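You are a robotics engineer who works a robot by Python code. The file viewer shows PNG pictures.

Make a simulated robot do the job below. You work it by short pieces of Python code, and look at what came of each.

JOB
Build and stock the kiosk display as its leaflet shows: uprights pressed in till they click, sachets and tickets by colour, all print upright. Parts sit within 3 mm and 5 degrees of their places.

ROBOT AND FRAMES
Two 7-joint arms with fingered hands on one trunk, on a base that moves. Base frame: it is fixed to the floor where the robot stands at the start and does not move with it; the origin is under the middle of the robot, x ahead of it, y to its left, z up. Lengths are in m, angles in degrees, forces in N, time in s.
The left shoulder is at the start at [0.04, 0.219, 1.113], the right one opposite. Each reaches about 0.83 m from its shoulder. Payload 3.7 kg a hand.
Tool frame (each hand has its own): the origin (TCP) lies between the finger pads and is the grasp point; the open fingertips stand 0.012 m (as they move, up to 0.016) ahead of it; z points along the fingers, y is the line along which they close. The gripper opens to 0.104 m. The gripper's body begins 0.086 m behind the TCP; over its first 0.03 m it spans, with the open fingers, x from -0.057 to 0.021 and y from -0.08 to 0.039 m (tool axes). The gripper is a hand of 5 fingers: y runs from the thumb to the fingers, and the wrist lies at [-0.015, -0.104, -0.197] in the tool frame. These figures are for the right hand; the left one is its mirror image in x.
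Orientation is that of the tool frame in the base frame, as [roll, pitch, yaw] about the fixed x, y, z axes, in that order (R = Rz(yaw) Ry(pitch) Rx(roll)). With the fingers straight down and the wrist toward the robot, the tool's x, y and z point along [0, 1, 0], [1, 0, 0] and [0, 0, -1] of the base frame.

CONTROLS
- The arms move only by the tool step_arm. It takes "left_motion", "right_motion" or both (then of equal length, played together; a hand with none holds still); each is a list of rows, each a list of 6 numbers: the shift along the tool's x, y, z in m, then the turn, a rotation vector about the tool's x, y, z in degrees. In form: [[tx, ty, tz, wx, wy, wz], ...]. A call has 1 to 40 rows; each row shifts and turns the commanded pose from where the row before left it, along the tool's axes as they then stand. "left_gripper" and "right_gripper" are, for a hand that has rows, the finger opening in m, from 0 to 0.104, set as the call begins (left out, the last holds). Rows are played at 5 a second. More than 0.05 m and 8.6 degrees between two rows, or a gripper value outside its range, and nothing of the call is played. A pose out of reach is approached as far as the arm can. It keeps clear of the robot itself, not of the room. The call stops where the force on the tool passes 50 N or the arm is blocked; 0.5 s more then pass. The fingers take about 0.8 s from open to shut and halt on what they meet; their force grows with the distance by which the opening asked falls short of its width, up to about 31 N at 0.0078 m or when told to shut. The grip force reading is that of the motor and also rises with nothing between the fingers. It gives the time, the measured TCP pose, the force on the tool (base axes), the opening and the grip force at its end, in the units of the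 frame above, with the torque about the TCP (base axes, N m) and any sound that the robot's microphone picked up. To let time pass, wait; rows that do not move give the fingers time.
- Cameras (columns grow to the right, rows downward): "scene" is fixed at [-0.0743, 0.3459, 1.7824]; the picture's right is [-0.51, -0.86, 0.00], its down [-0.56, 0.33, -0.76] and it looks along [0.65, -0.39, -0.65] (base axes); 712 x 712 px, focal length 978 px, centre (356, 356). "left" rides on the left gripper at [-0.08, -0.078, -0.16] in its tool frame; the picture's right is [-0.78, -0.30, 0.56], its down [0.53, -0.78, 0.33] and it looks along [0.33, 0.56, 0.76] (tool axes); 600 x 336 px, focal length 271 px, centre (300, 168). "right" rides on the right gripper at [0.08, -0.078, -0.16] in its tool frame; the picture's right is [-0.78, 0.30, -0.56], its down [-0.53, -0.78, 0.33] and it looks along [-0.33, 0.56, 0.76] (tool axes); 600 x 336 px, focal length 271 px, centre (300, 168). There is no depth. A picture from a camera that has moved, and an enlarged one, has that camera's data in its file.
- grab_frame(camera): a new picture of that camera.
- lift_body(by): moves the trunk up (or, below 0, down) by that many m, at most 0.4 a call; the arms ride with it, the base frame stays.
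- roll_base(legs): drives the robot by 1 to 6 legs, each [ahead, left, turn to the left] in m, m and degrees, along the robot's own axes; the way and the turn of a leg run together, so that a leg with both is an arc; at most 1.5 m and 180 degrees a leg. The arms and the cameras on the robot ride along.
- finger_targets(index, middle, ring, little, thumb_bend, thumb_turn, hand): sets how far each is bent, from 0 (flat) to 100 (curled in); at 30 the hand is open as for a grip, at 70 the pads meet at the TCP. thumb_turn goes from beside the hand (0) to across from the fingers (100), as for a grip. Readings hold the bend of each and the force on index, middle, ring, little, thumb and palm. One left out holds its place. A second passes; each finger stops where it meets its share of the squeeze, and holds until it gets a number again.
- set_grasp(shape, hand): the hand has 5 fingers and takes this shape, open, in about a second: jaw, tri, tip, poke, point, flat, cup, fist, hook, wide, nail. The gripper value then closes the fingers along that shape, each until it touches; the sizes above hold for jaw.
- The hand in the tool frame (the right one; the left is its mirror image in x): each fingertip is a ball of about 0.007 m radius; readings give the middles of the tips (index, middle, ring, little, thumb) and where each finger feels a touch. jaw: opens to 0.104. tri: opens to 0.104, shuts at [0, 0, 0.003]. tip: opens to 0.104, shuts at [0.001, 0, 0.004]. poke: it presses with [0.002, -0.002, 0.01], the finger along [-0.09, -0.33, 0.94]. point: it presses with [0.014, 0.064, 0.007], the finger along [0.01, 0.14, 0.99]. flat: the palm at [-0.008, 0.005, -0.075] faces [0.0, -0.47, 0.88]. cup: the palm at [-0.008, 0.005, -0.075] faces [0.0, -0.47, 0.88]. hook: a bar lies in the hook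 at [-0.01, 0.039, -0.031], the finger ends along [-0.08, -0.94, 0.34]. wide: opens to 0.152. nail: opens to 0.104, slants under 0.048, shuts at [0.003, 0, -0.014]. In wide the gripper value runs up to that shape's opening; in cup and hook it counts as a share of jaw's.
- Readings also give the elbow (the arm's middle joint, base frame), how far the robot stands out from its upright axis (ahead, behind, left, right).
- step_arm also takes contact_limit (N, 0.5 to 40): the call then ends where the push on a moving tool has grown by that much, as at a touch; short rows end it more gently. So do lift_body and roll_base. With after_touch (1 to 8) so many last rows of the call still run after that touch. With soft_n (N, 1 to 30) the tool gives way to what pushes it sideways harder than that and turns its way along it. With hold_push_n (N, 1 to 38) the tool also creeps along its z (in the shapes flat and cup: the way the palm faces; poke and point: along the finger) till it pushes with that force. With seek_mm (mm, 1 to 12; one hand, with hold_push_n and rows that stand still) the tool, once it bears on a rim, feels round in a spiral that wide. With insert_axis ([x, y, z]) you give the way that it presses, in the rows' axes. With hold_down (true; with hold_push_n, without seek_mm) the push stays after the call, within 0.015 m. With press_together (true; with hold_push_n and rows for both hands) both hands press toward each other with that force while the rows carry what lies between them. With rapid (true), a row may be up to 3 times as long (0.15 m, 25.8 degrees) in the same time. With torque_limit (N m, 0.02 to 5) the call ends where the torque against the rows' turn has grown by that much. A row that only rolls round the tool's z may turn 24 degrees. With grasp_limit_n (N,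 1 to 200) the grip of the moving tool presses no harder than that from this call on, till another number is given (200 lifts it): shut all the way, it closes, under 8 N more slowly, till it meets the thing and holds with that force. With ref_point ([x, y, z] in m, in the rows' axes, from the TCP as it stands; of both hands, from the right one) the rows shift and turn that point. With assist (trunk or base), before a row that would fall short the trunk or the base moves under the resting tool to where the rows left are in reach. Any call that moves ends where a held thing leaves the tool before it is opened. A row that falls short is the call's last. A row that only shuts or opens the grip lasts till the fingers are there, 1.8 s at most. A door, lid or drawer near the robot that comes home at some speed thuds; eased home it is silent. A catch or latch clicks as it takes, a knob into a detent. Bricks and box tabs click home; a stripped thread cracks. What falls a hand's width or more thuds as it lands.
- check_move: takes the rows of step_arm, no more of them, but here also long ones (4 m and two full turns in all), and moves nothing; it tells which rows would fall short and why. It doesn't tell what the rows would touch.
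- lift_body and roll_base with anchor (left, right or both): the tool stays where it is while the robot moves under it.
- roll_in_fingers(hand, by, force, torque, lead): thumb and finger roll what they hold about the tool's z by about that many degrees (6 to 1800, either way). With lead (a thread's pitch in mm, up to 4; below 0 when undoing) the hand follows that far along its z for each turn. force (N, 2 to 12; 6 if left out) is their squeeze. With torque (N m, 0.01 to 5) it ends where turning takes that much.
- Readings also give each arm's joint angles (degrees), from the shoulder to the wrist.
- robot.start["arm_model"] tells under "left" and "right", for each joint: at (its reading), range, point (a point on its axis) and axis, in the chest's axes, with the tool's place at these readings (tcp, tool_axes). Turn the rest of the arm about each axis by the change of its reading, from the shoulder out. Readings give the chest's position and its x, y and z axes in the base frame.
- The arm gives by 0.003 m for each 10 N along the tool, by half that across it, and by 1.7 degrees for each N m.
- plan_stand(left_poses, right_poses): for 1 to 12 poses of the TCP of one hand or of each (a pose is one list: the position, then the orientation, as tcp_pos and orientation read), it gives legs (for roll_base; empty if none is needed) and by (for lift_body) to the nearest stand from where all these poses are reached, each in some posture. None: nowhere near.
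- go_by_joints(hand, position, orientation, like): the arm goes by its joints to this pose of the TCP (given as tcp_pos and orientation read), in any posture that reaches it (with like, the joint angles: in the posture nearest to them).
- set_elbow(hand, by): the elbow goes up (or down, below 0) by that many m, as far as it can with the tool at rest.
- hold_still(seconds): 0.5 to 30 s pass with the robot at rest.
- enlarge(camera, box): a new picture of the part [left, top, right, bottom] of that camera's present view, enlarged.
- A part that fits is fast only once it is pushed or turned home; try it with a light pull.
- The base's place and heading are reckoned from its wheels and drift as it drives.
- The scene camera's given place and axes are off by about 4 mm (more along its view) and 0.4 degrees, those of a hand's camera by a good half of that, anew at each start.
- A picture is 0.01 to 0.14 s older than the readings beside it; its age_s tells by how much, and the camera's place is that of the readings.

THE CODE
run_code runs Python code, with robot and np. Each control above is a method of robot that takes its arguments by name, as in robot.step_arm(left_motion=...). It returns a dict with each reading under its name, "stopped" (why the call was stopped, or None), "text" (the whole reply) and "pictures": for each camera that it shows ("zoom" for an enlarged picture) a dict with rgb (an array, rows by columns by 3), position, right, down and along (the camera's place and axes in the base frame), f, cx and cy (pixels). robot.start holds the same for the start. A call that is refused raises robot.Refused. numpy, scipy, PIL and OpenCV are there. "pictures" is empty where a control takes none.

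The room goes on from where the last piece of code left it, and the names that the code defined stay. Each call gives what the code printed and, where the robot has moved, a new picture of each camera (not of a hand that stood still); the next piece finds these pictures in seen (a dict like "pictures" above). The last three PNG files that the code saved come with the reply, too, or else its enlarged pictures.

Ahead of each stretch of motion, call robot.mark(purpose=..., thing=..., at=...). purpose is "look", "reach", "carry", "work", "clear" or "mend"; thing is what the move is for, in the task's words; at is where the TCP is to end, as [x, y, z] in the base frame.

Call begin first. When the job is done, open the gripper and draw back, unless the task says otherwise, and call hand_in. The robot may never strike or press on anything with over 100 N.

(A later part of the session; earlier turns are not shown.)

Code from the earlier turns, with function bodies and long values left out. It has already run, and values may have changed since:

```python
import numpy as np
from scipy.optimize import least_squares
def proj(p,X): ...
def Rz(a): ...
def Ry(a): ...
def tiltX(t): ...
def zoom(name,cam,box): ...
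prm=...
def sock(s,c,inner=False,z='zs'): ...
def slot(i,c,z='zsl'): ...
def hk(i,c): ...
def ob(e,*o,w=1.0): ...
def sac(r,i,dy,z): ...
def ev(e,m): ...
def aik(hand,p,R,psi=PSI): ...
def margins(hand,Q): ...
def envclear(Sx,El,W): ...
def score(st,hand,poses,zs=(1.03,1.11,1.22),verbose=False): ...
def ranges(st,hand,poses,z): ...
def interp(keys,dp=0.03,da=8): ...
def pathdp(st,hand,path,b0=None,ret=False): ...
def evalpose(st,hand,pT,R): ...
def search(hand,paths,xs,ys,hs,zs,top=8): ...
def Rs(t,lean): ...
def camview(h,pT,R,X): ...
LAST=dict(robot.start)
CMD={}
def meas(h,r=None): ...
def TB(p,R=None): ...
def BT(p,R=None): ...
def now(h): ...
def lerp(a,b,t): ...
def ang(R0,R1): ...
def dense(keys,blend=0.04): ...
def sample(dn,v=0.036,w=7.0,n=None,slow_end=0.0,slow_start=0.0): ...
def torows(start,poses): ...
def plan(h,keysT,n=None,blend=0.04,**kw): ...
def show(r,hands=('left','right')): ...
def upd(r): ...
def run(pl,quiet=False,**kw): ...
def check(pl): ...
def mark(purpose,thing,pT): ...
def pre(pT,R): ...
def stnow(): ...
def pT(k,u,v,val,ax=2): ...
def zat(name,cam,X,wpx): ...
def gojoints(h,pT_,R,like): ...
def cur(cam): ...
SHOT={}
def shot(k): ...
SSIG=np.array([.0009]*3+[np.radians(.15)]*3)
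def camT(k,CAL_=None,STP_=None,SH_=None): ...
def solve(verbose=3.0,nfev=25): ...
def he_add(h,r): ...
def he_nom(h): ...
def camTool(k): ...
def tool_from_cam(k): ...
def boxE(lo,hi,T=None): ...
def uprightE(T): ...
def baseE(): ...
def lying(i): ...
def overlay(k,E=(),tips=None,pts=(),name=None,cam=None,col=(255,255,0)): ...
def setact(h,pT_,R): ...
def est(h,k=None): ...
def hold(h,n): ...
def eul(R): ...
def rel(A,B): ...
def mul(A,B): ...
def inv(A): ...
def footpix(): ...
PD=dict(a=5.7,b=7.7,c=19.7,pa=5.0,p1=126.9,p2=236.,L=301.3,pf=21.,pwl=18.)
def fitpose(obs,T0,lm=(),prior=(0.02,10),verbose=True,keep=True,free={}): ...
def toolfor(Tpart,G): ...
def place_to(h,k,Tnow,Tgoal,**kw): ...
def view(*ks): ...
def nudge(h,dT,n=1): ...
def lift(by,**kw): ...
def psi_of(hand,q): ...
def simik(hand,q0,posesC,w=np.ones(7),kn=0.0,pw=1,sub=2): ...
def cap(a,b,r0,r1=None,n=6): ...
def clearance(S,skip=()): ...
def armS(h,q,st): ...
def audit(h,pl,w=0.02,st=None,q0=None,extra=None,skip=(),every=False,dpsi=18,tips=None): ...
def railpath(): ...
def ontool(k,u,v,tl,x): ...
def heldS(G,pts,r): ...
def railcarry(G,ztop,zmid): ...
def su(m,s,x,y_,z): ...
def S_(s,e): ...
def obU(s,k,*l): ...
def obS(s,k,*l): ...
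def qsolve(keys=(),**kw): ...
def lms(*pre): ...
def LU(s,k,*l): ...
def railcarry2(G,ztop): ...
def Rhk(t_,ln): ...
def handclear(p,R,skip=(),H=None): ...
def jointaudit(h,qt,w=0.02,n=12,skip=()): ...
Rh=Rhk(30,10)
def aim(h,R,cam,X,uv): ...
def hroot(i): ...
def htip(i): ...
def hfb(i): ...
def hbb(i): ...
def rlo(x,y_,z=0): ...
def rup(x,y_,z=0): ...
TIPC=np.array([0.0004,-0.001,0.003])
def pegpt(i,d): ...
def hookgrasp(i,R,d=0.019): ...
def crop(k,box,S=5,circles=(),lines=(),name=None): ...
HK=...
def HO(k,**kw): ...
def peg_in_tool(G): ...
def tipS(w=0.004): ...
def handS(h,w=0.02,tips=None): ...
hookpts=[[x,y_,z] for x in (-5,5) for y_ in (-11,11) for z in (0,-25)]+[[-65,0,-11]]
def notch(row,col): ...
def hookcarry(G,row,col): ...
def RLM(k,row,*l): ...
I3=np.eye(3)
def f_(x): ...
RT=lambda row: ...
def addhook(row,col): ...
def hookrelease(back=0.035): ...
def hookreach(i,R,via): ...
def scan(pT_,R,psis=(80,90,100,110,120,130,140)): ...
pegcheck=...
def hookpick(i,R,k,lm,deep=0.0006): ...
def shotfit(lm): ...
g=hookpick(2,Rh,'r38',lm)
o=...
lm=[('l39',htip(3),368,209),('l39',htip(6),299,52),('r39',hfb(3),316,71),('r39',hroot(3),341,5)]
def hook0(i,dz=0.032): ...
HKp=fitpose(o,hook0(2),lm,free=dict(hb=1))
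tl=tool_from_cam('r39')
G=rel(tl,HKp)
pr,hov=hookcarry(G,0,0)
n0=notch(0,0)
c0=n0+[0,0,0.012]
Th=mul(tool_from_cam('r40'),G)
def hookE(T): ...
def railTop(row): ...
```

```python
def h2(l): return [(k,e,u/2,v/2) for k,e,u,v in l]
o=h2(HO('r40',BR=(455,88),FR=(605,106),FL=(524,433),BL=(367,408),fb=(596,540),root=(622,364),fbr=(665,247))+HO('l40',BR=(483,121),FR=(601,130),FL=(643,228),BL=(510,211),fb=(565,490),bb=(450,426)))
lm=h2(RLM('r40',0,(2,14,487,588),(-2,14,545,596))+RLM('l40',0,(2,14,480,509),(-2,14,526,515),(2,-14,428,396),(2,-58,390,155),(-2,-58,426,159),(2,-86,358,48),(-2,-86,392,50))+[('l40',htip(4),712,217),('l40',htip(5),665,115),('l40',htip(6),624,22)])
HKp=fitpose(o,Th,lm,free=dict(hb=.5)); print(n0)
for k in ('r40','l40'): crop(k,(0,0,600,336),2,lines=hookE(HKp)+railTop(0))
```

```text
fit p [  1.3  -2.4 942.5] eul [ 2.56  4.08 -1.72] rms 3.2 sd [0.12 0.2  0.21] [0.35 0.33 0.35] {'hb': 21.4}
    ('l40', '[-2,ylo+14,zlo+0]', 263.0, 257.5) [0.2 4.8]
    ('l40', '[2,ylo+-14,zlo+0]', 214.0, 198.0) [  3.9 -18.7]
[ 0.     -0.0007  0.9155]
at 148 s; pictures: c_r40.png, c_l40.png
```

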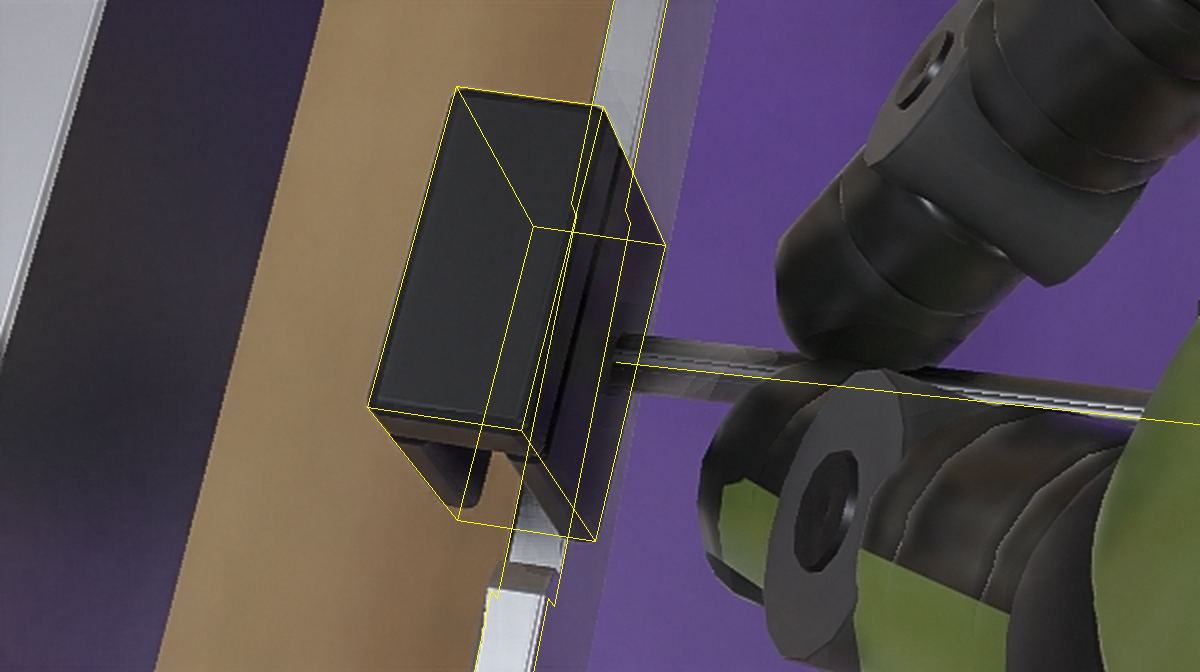

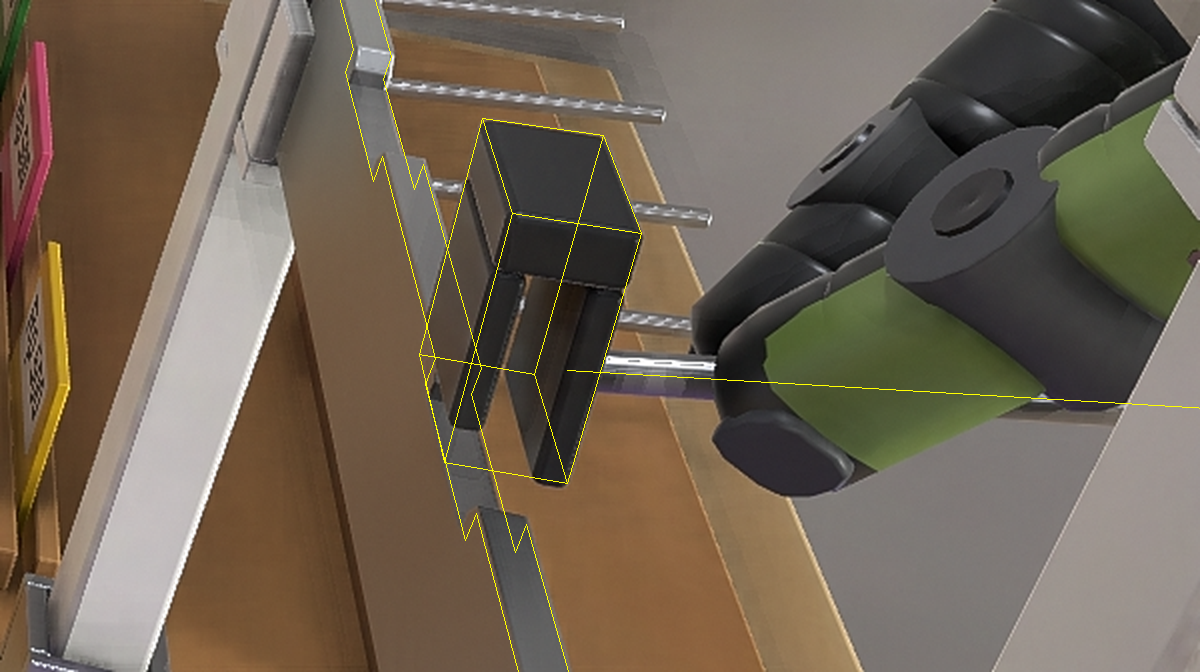

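```python
lm=[l for l in lm if not (l[0]=='l40' and abs(l[2]-214)<1)]
HKp=fitpose(o,Th,lm)
def hookseat(k,HKp,row,col,dx=0.0):
    tl=tool_from_cam(k); setact('right',*tl); G=rel(tl,HKp); n0=notch(row,col); z0=HKp[0][2]-n0[2]
    keys=[(-0.7,min(z0*1000,25.5)),(-0.7,22.5),(-0.2,20.0),(0.1,17.5),(0.1,13),(0.05,8.5),(0,4.5),(0,2.0)]
    pl=[TB(*toolfor((n0+[(x+dx)/1000,0,z/1000],I3),G)) for x,z in keys]
    pl=[lerp(CMD['right'],pl[0],0.55)]+pl
    return pl,G
pl,G=hookseat('r40',HKp,0,0)
mark('carry','hook 2',BT(pl[-1][0]))
r=run({'right':pl},contact_limit=3.5)
zat('r41','right',n0+[-0.008,0,-0.005],110); zat('l41','left',n0+[0,0,-0.005],100)
```

```text
fit p [  1.3  -2.5 941.8] eul [ 2.53  4.08 -1.71] rms 1.3 sd [0.13 0.2  0.21] [0.35 0.33 0.35] {}
t 149.8 stopped: None
right T [-25.4  -0.9 907.1] err [-0.1 -0.2  2.2] [-0.21  0.24  0.01] F [-1.2  0.3  0.6] w 0.0002 g 3.5 ff [0.0, 0.0, 0.1, 0.0, 0.0, 0.0]
   q [83.7, 7.0, -113.3, 100.6, -140.2, 92.9, 3.9] elbow [-0.282 -0.136  1.182]
at 150 s; pictures: scene, right, 420_zoom.png, 422_zoom.png
```

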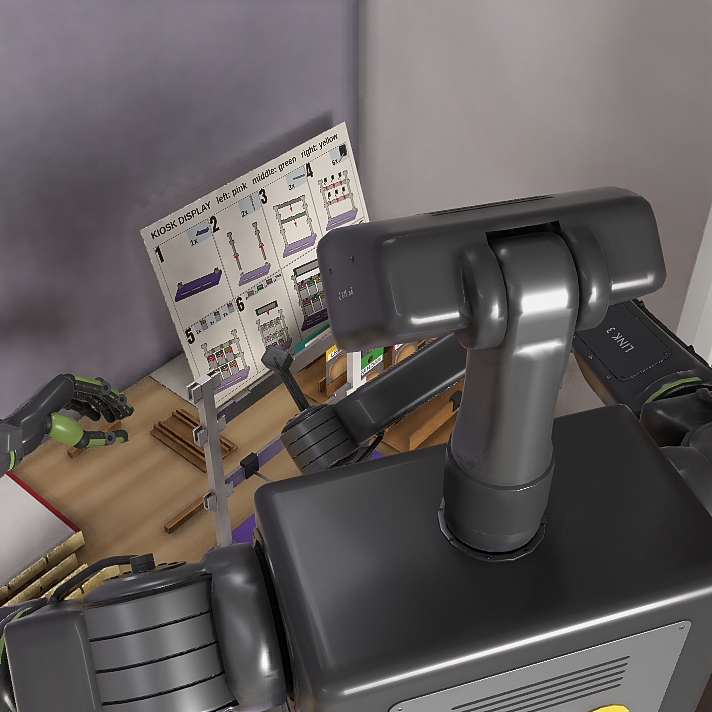

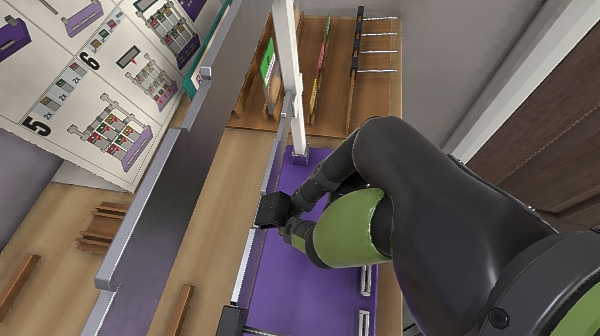

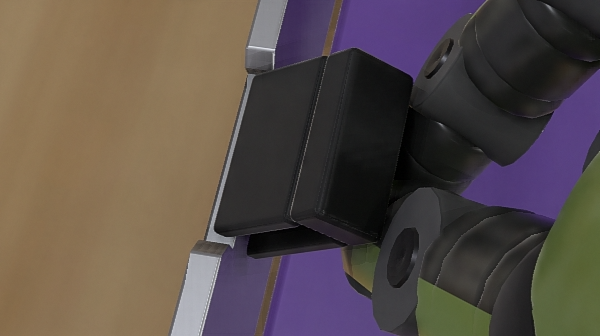

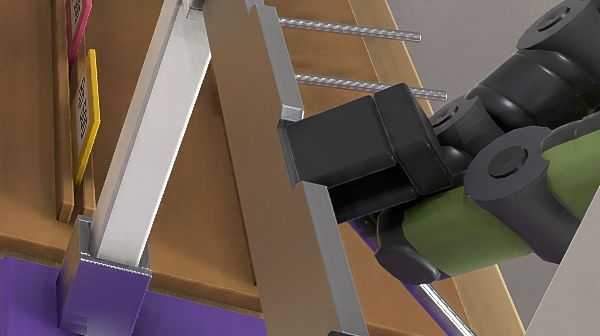

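```python
print(r['text'])
zat('l41w','left',n0+[-0.025,0,-0.02],170); zat('r41w','right',n0+[-0.02,0,-0.005],170); zat('s41','scene',n0+[-0.02,0,-0.01],120)
```

```text
time_s: 149.8
left_tcp_pos: [0.7933, 0.1643, 0.9557]
left_orientation: [146.3, 42.3, 35.6]
left_contact_force: [0.2, -0.2, -0.6]
left_ft_torque: [0.02, 0.0, 0.0]
left_width: 0.0152
left_grip_force: 0.0
left_shape: jaw
left_bend: [64.0, 64.0, 65.0, 64.0, 65.0, 100.0]
left_finger forces: [0.0, 0.1, 0.0, 0.0, 0.0, 0.1]
left_fingertips: [[-0.0064, 0.0151, 0.0038], [0.0117, 0.0158, 0.0022], [0.0268, 0.0139, 0.0001], [0.043, 0.0172, -0.0135], [-0.0003, -0.0161, 0.0033]]
left_joint angles: [41.6, 56.6, -53.8, 78.3, 148.3, -38.1, -46.3]
left_elbow: [0.4813, 0.4909, 1.0911]
right_tcp_pos: [0.6972, -0.0349, 0.9071]
right_orientation: [-171.3, -37.3, 7.0]
right_contact_force: [-1.2, -0.1, 0.6]
right_ft_torque: [-0.02, -0.02, 0.02]
right_width: 0.0002
right_grip_force: 3.5
right_shape: tip
right_bend: [70.0, 97.0, 98.0, 99.0, 71.0, 100.0]
right_finger forces: [0.0, 0.0, 0.1, 0.0, 0.0, 0.0]
right_fingertips: [[0.0012, 0.004, 0.0041], [-0.0073, -0.0033, -0.0538], [-0.0254, -0.0063, -0.0602], [-0.0367, -0.0068, -0.0659], [-0.0003, -0.0063, 0.0023]]
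right_joint angles: [83.7, 7.0, -113.3, 100.6, -140.2, 92.9, 3.9]
right_elbow: [0.4993, -0.2467, 1.1818]
right joints allow a turn about the tool's z of: [260.0, -50.0]
trunk travel left (down, up): [-0.461, 0.011]
robot x, y, heading: [0.2064, 0.0671, -13.1]
stands out: [0.609, 0.297, 0.549, 0.3]
chest position: [0.2112, 0.0681, 1.2231]
chest axes: [[0.9744, -0.2247, -0.0025], [0.2247, 0.9744, -0.0016], [0.0028, 0.001, 1.0]]
at 150 s; pictures: 425_zoom.png, 427_zoom.png, 429_zoom.png
```

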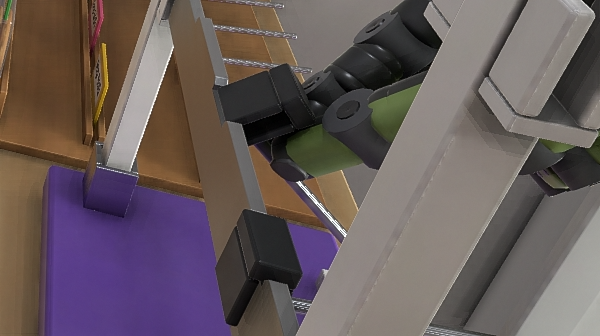

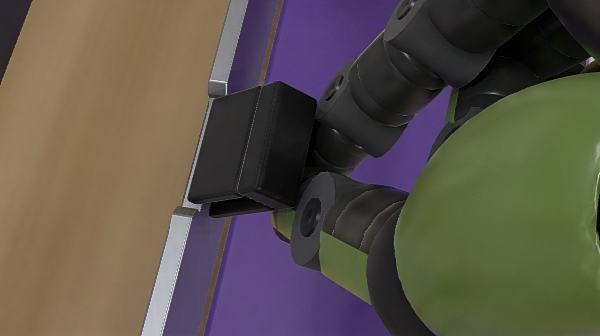

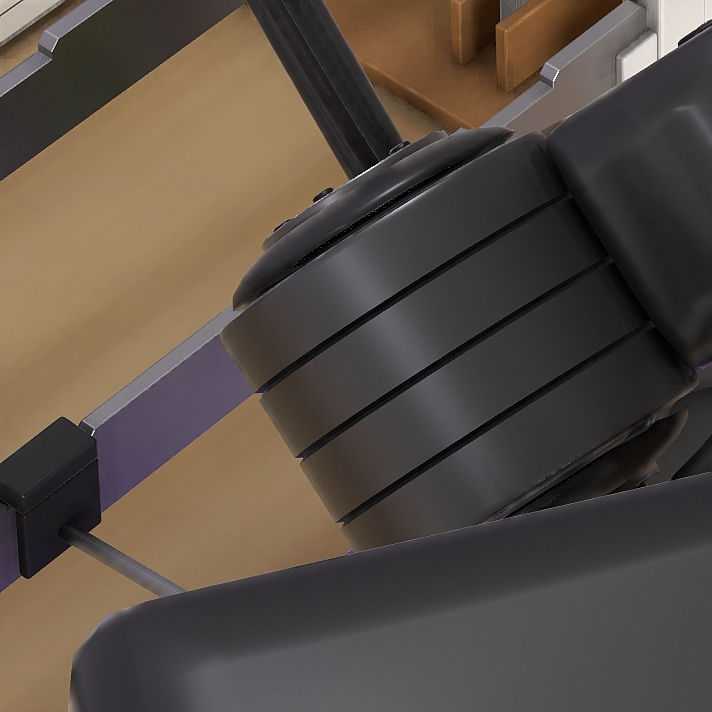

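```python
o=HO('r41',BR=(354,47),FR=(415,80),FL=(379,242),BL=(318,214),bbr=(252,74),bb=(212,232))+HO('l41',BR=(404,82),BL=(432,143),FL=(456,183),bbr=(285,124),bb=(299,182))
lm=RLM('r41',0,(2,14,192,250),(-2,14,221,256),(2,-14,247,46),(-2,-14,273,50))+RLM('l41',0,(2,14,302,182),(-2,14,327,187),(2,-14,281,106),(-2,-14,302,109))+[('l41',htip(3),446,96),('l41',htip(4),420,37)]
T1=fitpose(o,(n0+[-0.02,0,0.008],Ry(-55)),lm,prior=(0.02,30))
tl=tool_from_cam('r41'); tips=[tl[0]+tl[1]@np.array(LAST['right_fingertips'][j]) for j in (0,4)]
print('tips',np.round(np.array(tips)*1000,1))
for n in ('root','tip','fb','bb','FL','FR'): print(n,np.round((T1[0]+T1[1]@ev(HK[n],PD))*1000,1))
G1=rel(tl,T1); print(peg_in_tool(G1))
def hookU(T): return boxE([-4.9,-10.8,-25],[-2.4,10.8,0],T)+boxE([2.4,-10.8,-21.4],[4.9,10.8,0],T)+[(T[0]+T[1]@ev(HK['root'],PD),T[0]+T[1]@ev(HK['tip'],PD))]
for k in ('r41','l41'): crop(k,(0,0,600,336),2,[(t_,0.007,(0,255,255)) for t_ in tips],lines=hookU(T1)+railTop(0))
```

```text
fit p [-18.5  -0.9 923.4] eul [  0.36 -49.19  -0.22] rms 1.2 sd [0.11 0.16 0.23] [0.5  0.48 0.3 ] {}
tips [[-22.3  -4.1 903.1]
 [-23.4   6.2 904.9]]
root [ -7.3  -0.8 907.2]
tip [-53.1  -0.7 866.9]
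fb [ -2.7  10.  903.4]
bb [  0.9   9.9 913.2]
FL [-21.7   9.9 919.7]
FR [-21.7 -11.7 919.6]
(np.float64(0.01389986232914681), array([0.0008, 0.0018, 0.008 ]))
at 150 s; pictures: c_r41.png, c_l41.png
```

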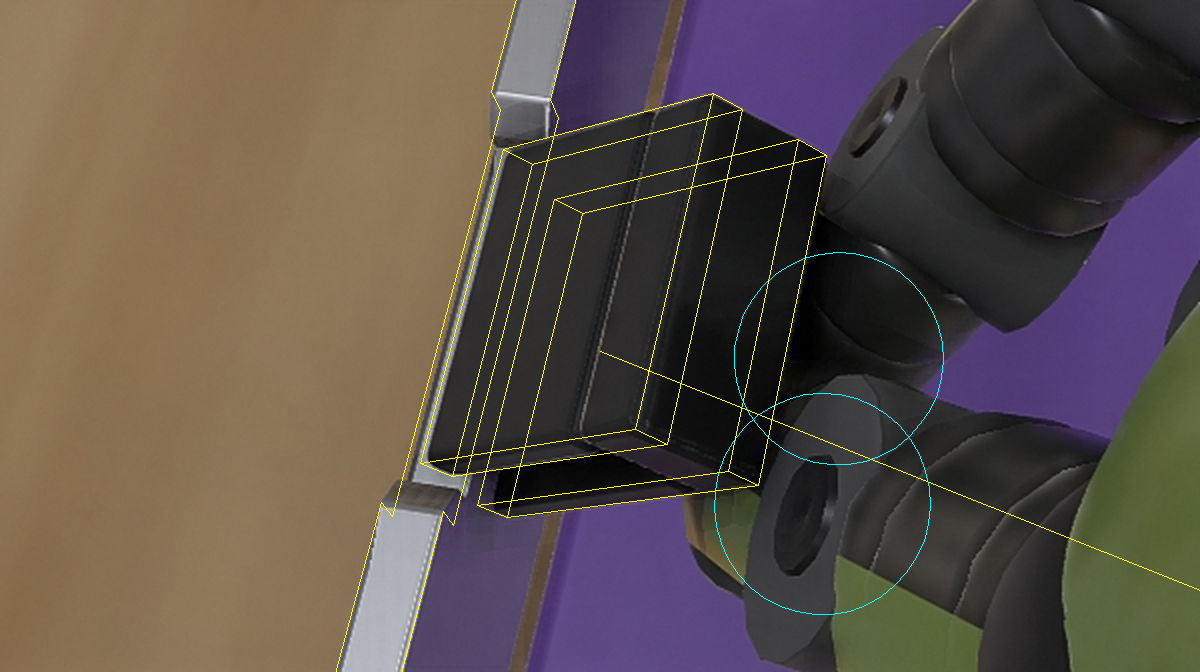

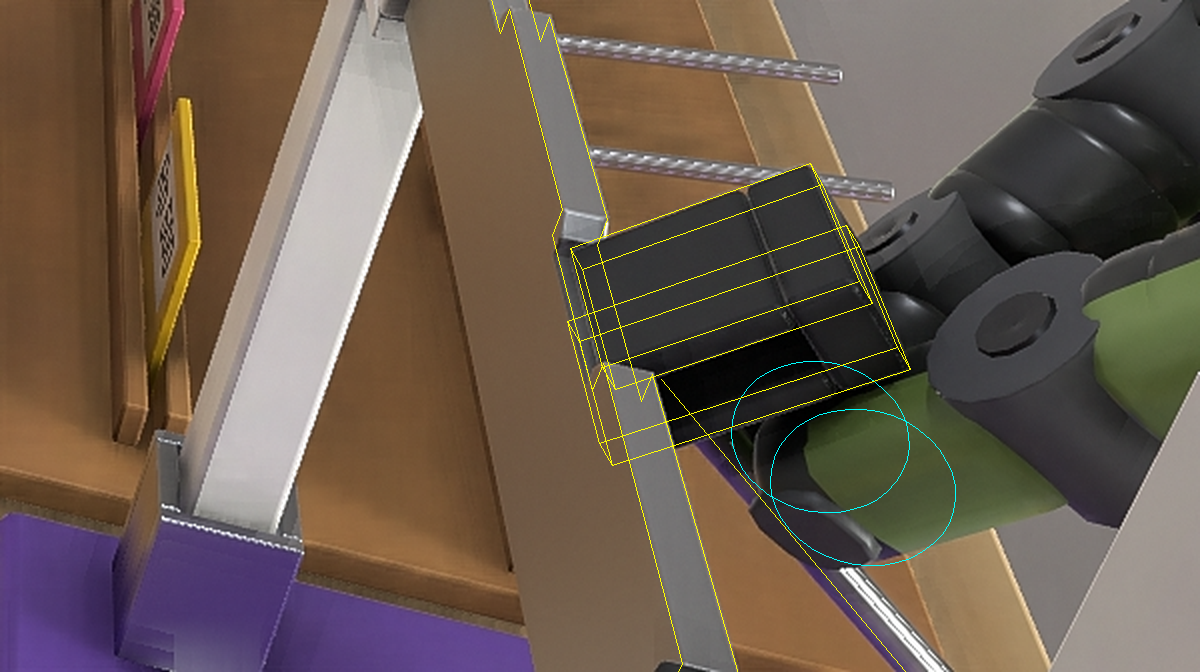

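```python
tl=tool_from_cam('r41'); setact('right',*tl); p0=tl[0]
pl=[TB(p0+d,tl[1]) for d in np.array([[0.6,0,1.2],[1.2,0,3.4],[1.8,0,6.0],[2.6,0,8.5]])/1000]
mark('mend','hook 2',BT(pl[-1][0]))
r=run({'right':pl},contact_limit=3.5)
zat('r42','right',n0+[-0.010,0,0.002],110); zat('l42','left',n0+[-0.008,0,-0.002],100)
```

```text
t 151.1 stopped: None
right T [-21.7  -0.1 914. ] err [ 1.  -0.1 -0.6] [-0.02  0.04 -0.02] F [-0.7  0.9  0.3] w 0.0002 g 4.8 ff [0.1, 0.1, 0.0, 0.1, 0.1, 0.0]
   q [84.5, 7.0, -112.6, 100.5, -139.3, 93.1, 3.2] elbow [-0.281 -0.135  1.186]
at 151 s; pictures: scene, right, 432_zoom.png, 434_zoom.png
```

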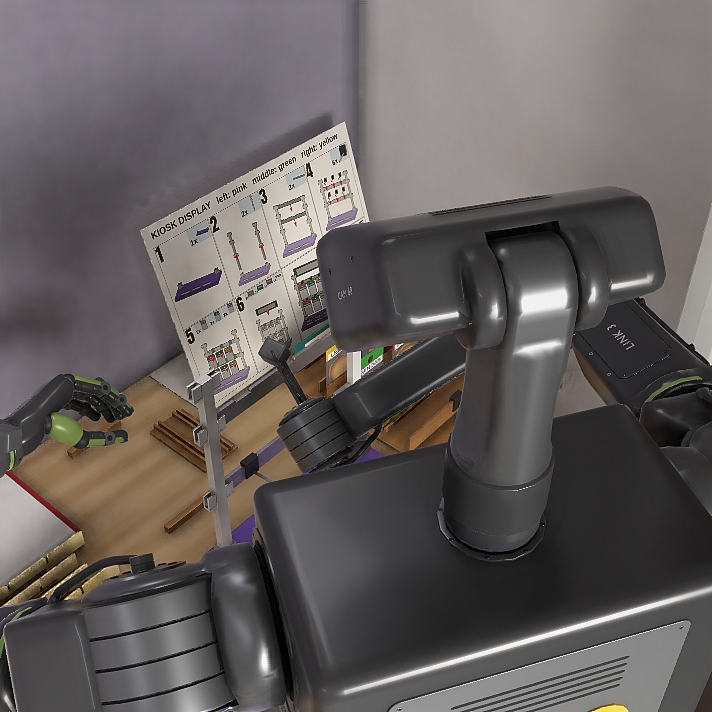

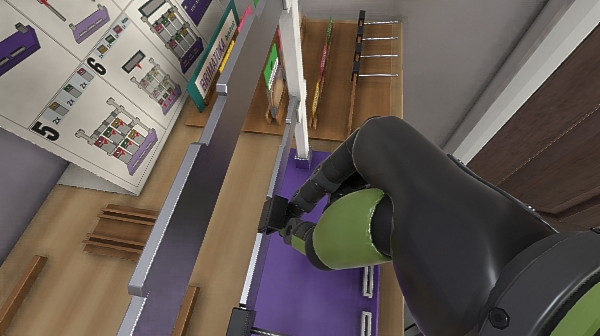

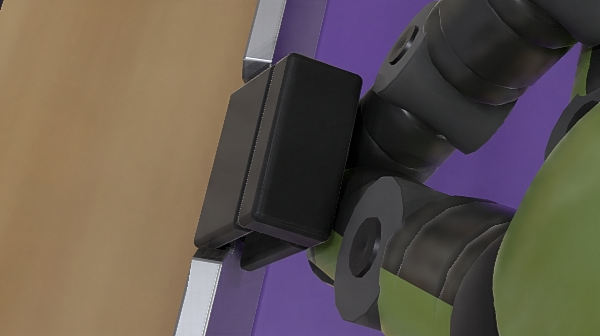

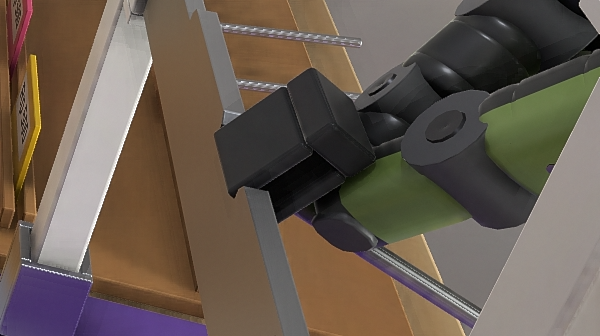

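```python
o=HO('r42',BR=(290,52),FR=(364,74),FL=(328,241),BL=(252,217),bbr=(231,95),bb=(193,246),fb=(246,271))+HO('l42',BR=(313,66),BL=(342,128),FL=(378,160),FR=(353,98),bbr=(214,133),bb=(229,197))
lm=RLM('r42',0,(2,14,193,259),(-2,14,222,264),(2,-14,245,57),(-2,-14,271,61))+RLM('l42',0,(2,14,244,187),(-2,14,269,191),(2,-14,223,111),(2,-58,197,11),(-2,-58,218,13))+[('l42',htip(4),362,42)]
T1=fitpose(o,(n0+[-0.012,0,0.012],Ry(-30)),lm,prior=(0.02,30))
tl=tool_from_cam('r42'); tips=[tl[0]+tl[1]@np.array(LAST['right_fingertips'][j]) for j in (0,4)]
print('tips',np.round(np.array(tips)*1000,1))
def hpts(T):
    for n,e in (('root',HK['root']),('tip',HK['tip']),('frontInnerTip','-2.4,0,-hf'),('backInnerTip','2.4,0,-hb'),('TF','-hd,0,0')): print(n,np.round((T[0]+T[1]@ev(e,PD))*1000,1),end='; ')
    print()
hpts(T1)
for k in ('r42','l42'): crop(k,(0,0,600,336),2,[(t_,0.007,(0,255,255)) for t_ in tips],lines=hookU(T1)+railTop(0))
```

```text
fit p [-12.3   0.3 927.9] eul [ -0.22 -32.63   0.78] rms 1.6 sd [0.11 0.16 0.21] [0.37 0.36 0.3 ] {}
    ('l42', 'hd,hw,0', 342, 128) [-5. -3.]
tips [[-18.9  -4.3 910.9]
 [-20.    6.  912.7]]
root [ -6.2   0.3 909.2]; tip [-61.6  -0.4 883.6]; frontInnerTip [ -0.8   0.4 905.5]; backInnerTip [  1.2   0.4 911.1]; TF [-16.5   0.2 925.2];
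at 151 s; pictures: c_r42.png, c_l42.png
```

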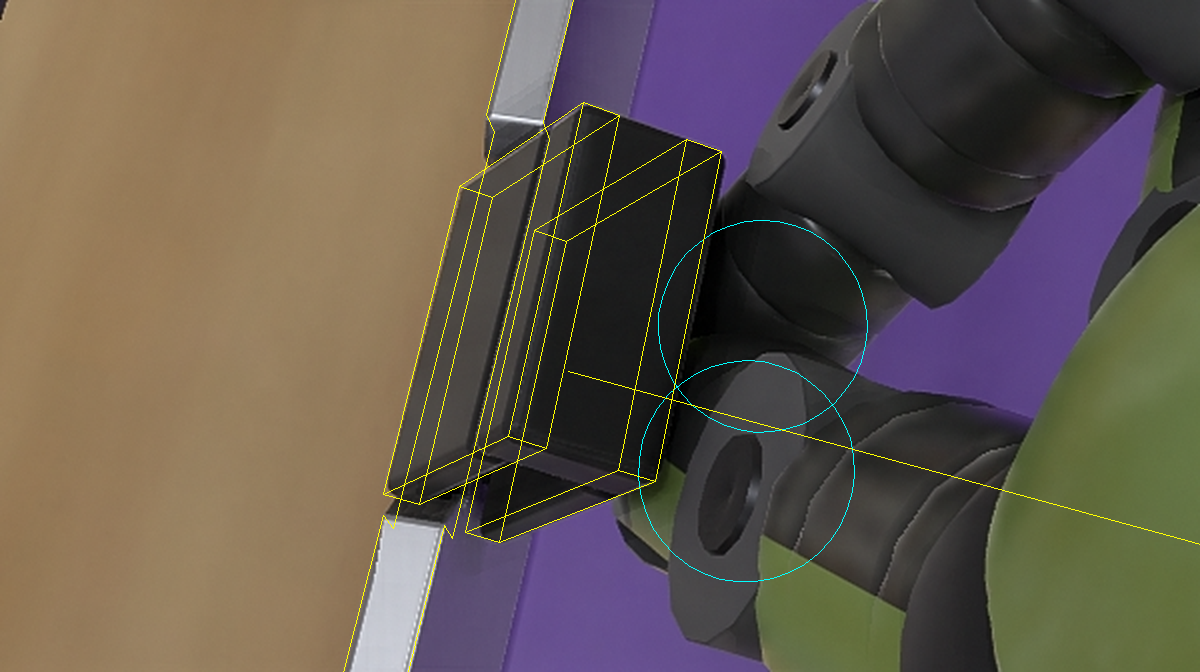

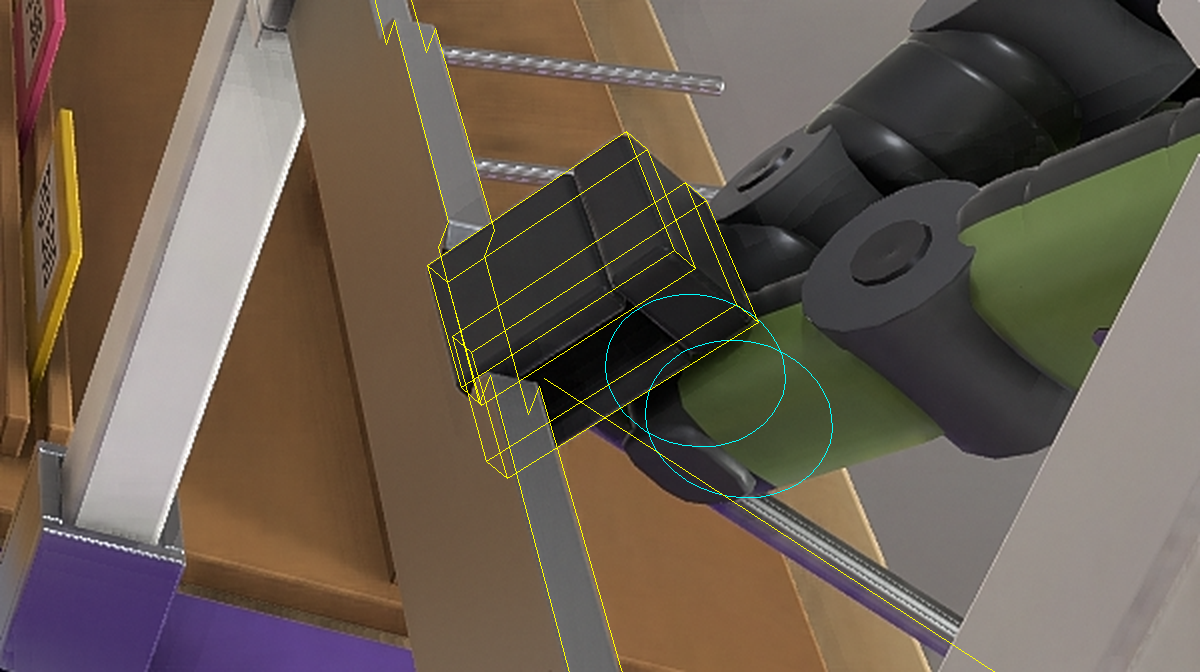

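```python
tl=tool_from_cam('r42'); setact('right',*tl); p0=tl[0]
pl=[TB(p0+d,tl[1]) for d in np.array([[0.4,0,1.5],[1.0,0,3.6],[2.1,0,6.2],[3.6,0,8.6],[5.0,0,10.0]])/1000]
mark('mend','hook 2',BT(pl[-1][0]))
r=run({'right':pl},contact_limit=3.5)
zat('r43','right',n0+[-0.008,0,0.002],110); zat('l43','left',n0+[-0.008,0,-0.002],100)
```

```text
t 152.4 stopped: None
right T [-17.7  -1.6 924.1] err [-0.8 -1.4  0.2] [-0.1  -0.07 -0.15] F [ 0.1 -0.4  0.2] w 0.0002 g 5.9 ff [0.0, 0.0, 0.0, 0.0, 0.1, 0.0]
   q [85.6, 7.1, -111.7, 100.5, -138.3, 93.2, 2.2] elbow [-0.281 -0.138  1.192]
at 152 s; pictures: scene, right, 438_zoom.png, 440_zoom.png
```

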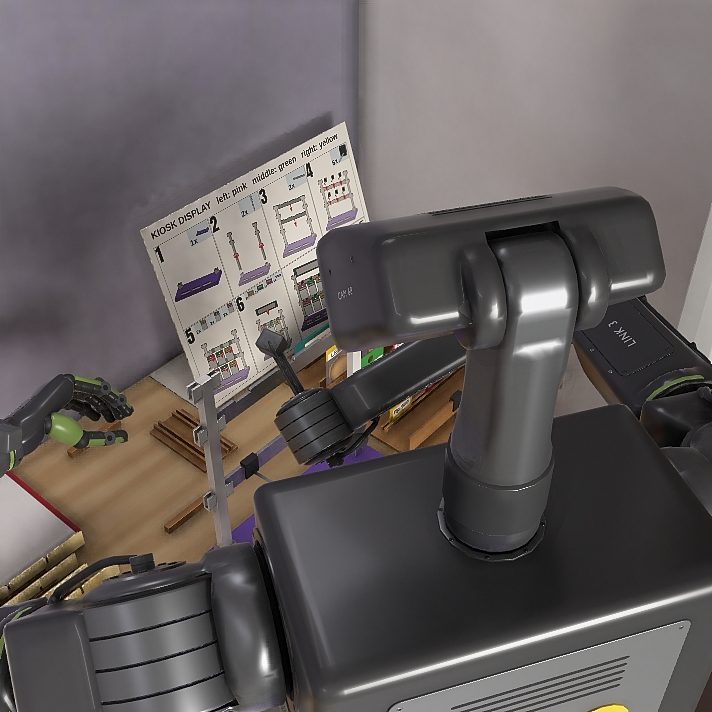

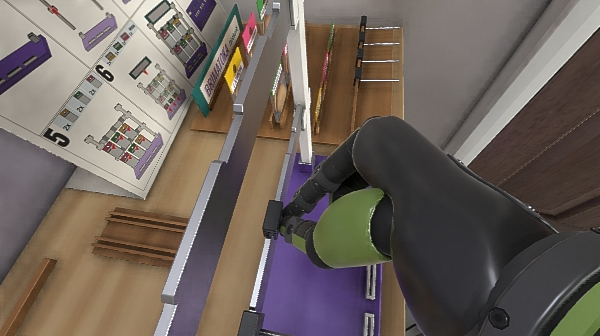

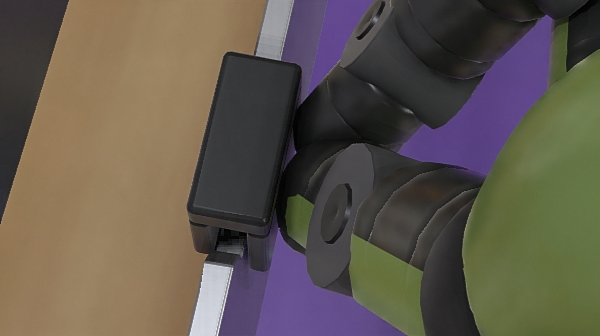

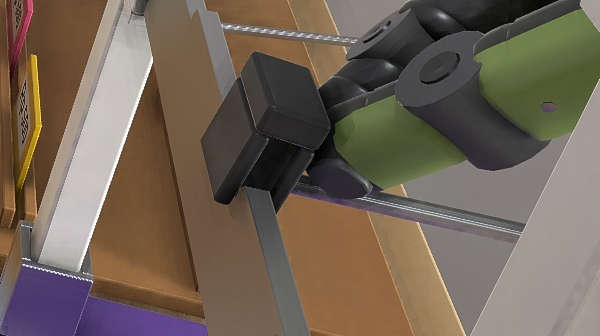

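```python
o=HO('r43',BR=(225,51),FR=(303,65),FL=(268,223),BL=(187,209),bb=(194,251),fb=(267,273))+HO('l43',BR=(251,51),FR=(308,69),FL=(331,125),BL=(270,106),bbr=(200,140),bb=(215,201))
lm=RLM('r43',0,(2,14,205,261),(-2,14,233,266))+RLM('l43',0,(2,14,244,187),(-2,14,269,191),(2,-58,197,11),(-2,-58,218,13))
T1=fitpose(o,(n0+[-0.003,0,0.012],Ry(-10)),lm,prior=(0.02,30))
tl=tool_from_cam('r43'); tips=[tl[0]+tl[1]@np.array(LAST['right_fingertips'][j]) for j in (0,4)]
print('tips',np.round(np.array(tips)*1000,1)); hpts(T1)
for k in ('r43','l43'): crop(k,(0,0,600,336),2,[(t_,0.007,(0,255,255)) for t_ in tips],lines=hookU(T1)+railTop(0))
```

```text
fit p [ -2.9  -0.  930.2] eul [ 0.61 -8.2   0.11] rms 1.2 sd [0.13 0.19 0.22] [0.38 0.38 0.35] {}
tips [[-15.5  -4.3 921.1]
 [-15.5   5.3 922. ]]
root [ -5.    0.2 910.7]; tip [-66.1  -0.  910.3]; frontInnerTip [ -1.7   0.3 905.1]; backInnerTip [  2.5   0.2 909.4]; TF [ -7.8  -0.  929.5];
at 152 s; pictures: c_r43.png, c_l43.png
```

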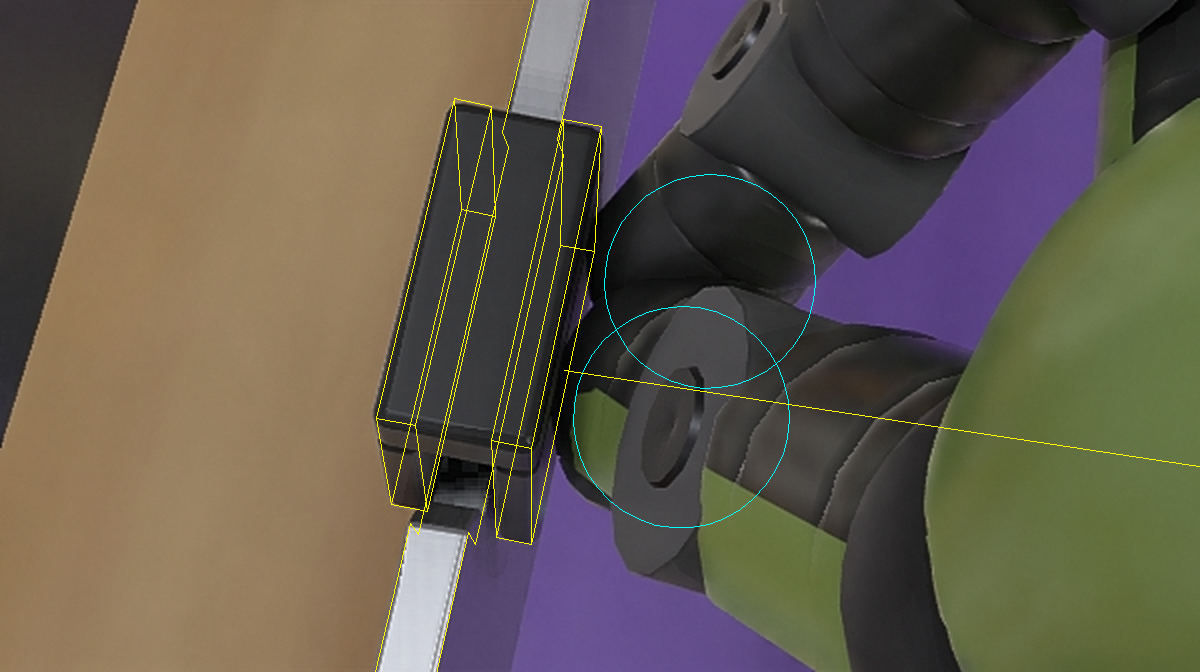

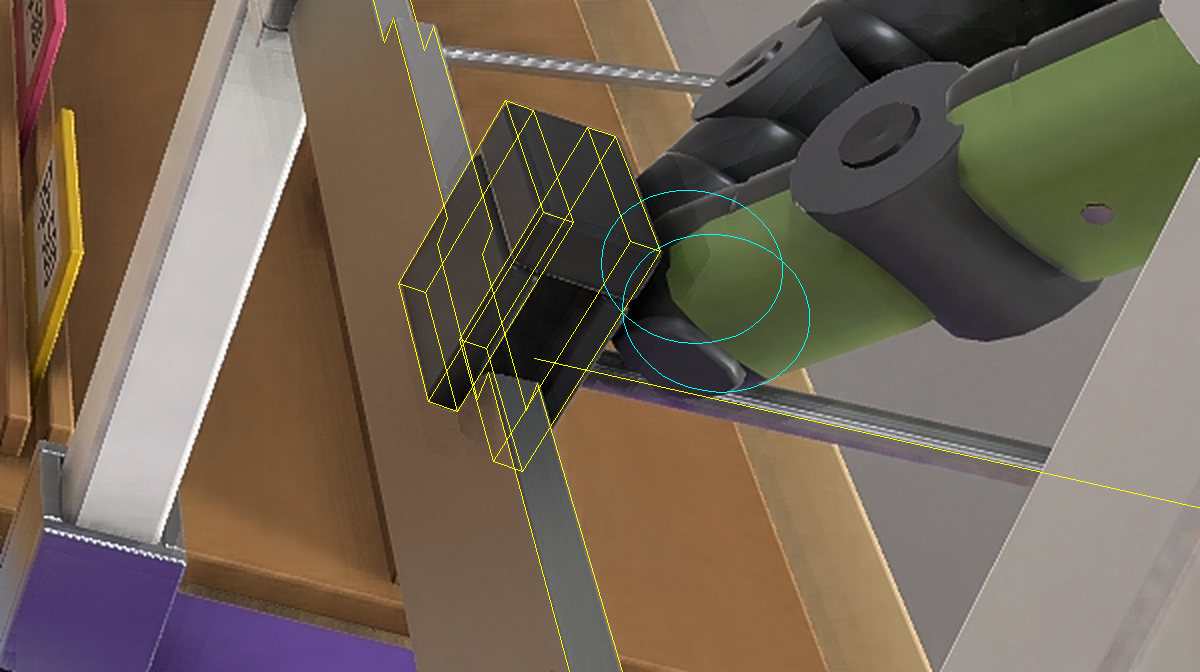

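```python
tl=tool_from_cam('r43'); setact('right',*tl); p0=tl[0]
pl=[TB(p0+d,tl[1]) for d in np.array([[0.9,-0.2,-0.4],[1.5,-0.4,-2.2],[1.7,-0.5,-5.5],[1.7,-0.5,-9.2],[1.7,-0.5,-12.5]])/1000]
mark('mend','hook 2',BT(pl[-1][0]))
r=run({'right':pl},contact_limit=3.5)
zat('r44','right',n0+[-0.008,0,-0.002],110); zat('l44','left',n0+[-0.008,0,-0.005],100)
```

```text
t 153.8 stopped: stopped in row 4 (right hand): the force on the tool changed by as much as was asked; the commanded pose now lies on the row's line, as far along as the tool got
right T [-15.5  -2.  922.8] err [0. 0. 0.] [0. 0. 0.] F [-0.6  0.2  1. ] w 0.0002 g 6.0 ff [0.1, 0.0, 0.0, 0.1, 0.0, 0.0]
   q [85.5, 7.0, -111.8, 100.1, -138.4, 93.0, 2.1] elbow [-0.282 -0.135  1.191]
at 154 s; pictures: scene, 444_zoom.png, 446_zoom.png
```

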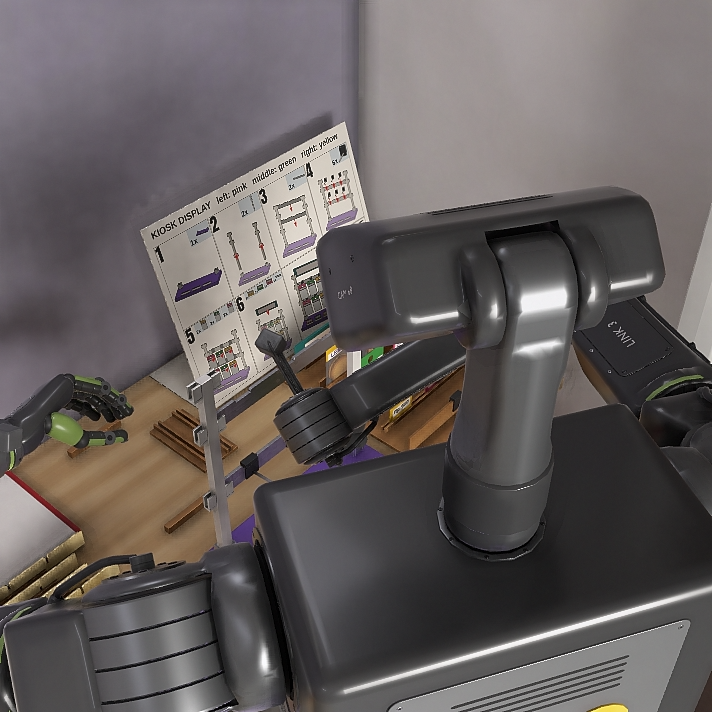

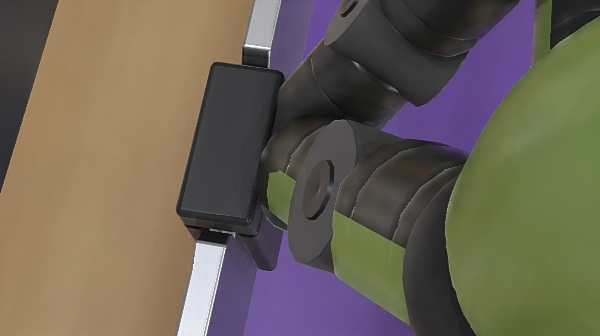

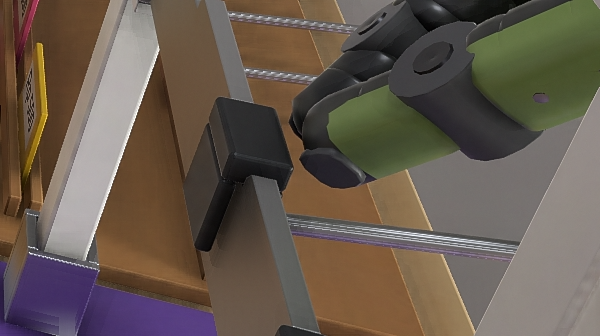

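```python
o=HO('r44',BR=(212,61),FR=(286,71),FL=(253,222),BL=(175,212),fb=(275,270))+HO('l44',BR=(217,96),FR=(274,107),FL=(294,166),BL=(231,153),bb=(196,249))
lm=RLM('r44',0,(2,14,197,242),(-2,14,225,246),(2,-14,245,44),(-2,-14,271,48))+RLM('l44',0,(2,14,251,175),(-2,14,276,180),(2,-58,205,0))
T1=fitpose(o,(n0+[0,0,0.002],I3),lm,prior=(0.02,30)); hpts(T1)
addhook(0,0)
tl=tool_from_cam('r44'); setact('right',*lerp(now('right'),tl,0.7))
s=BT(*CMD['right']); R3=Rhk(30,5)
p2,g=hookreach(3,R3,[(s[0]+[-0.03,-0.004,0.02],s[1],0.02),(np.array([-0.085,-0.21,0.875]),R3,0.06)])
audit('right',p2,w=0.016,skip=('rack',),dpsi=10); check({'right':p2})
```

```text
fit p [  0.3  -0.5 917.2] eul [0.37 0.08 0.26] rms 1.3 sd [0.12 0.17 0.25] [0.47 0.5  0.41] {}
root [ -4.7  -0.4 898.2]; tip [-65.1  -0.7 906.6]; frontInnerTip [ -2.2  -0.4 892.2]; backInnerTip [  2.6  -0.4 895.8]; TF [ -4.6  -0.5 917.2]; 
audit: joint margin (14, 12) end q [  79   37 -124   79 -149   46  -23] psi 118 {'hand/hk0+0': (14, 0), 'hand/pg0+0': (15, 0), 'hand/railLo': (17, 0), 'hand/table': (24, 13), 'arm/door': (33, 9), 'hand/railUp': (42, 0)}
{'right': 14} every row is in reach
at 154 s; pictures: scene
```

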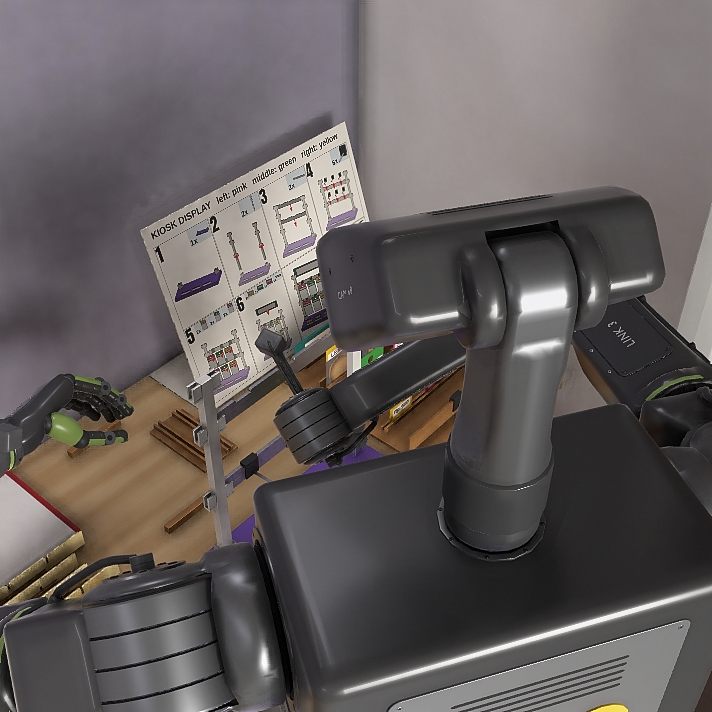

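```python
def hookgrasp(i,R,d=0.0148): return pegpt(i,d)-R@TIPC
R3=Rhk(30,3)
for ln in (0,3,5):
    R_=Rz(-9)@Ry(-4)@Rhk(30,ln); print(ln,handclear(notch(0,-1)+[-0.022,0,-0.012],R_,skip=('railLo',),H=handS('right',0.016)),handclear(notch(0,-1)+[-0.022,0,0.015],R_,skip=('railLo',),H=handS('right',0.002)))
p2,g=hookreach(3,R3,[(s[0]+[-0.03,-0.004,0.02],s[1],0.02),(np.array([-0.085,-0.21,0.875]),R3,0.06)])
audit('right',p2,w=0.016,skip=('rack',),dpsi=10)
if check({'right':p2}):
    mark('reach','hook 3',g)
    r=run({'right':p2+[p2[-1]]},right_gripper=0.016)
    zat('r45','right',g+[0.006,0,0],100); zat('l45','left',g,100)
    pegcheck('r45',3); pegcheck('l45',3)
```

```text
0 ('upR', 15) ('upR', 19)
3 ('upR', 15) ('upR', 19)
5 ('upR', 15) ('upR', 19)
audit: joint margin (12, 13) end q [  79   35 -124   78 -151   48  -22] psi 119 {'hand/hk0+0': (14, 0), 'hand/pg0+0': (15, 0), 'hand/railLo': (17, 0), 'hand/table': (24, 13), 'arm/door': (35, 8), 'hand/railUp': (42, 0)}
{'right': 14} every row is in reach
t 156.8 stopped: None
right T [ -78.7 -293.1  800.6] err [-1.6  0.2  1.1] [ 0.2  -0.15 -0.5 ] F [ 0.2  0.  -0.2] w 0.0139 g 0.0 ff [0.0, 0.1, 0.0, 0.0, 0.0, 0.0]
   q [80.2, 35.7, -125.7, 80.3, -151.8, 49.3, -21.0] elbow [-0.409 -0.234  1.164]
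at 157 s; pictures: scene, right, c_r45.png, c_l45.png
```

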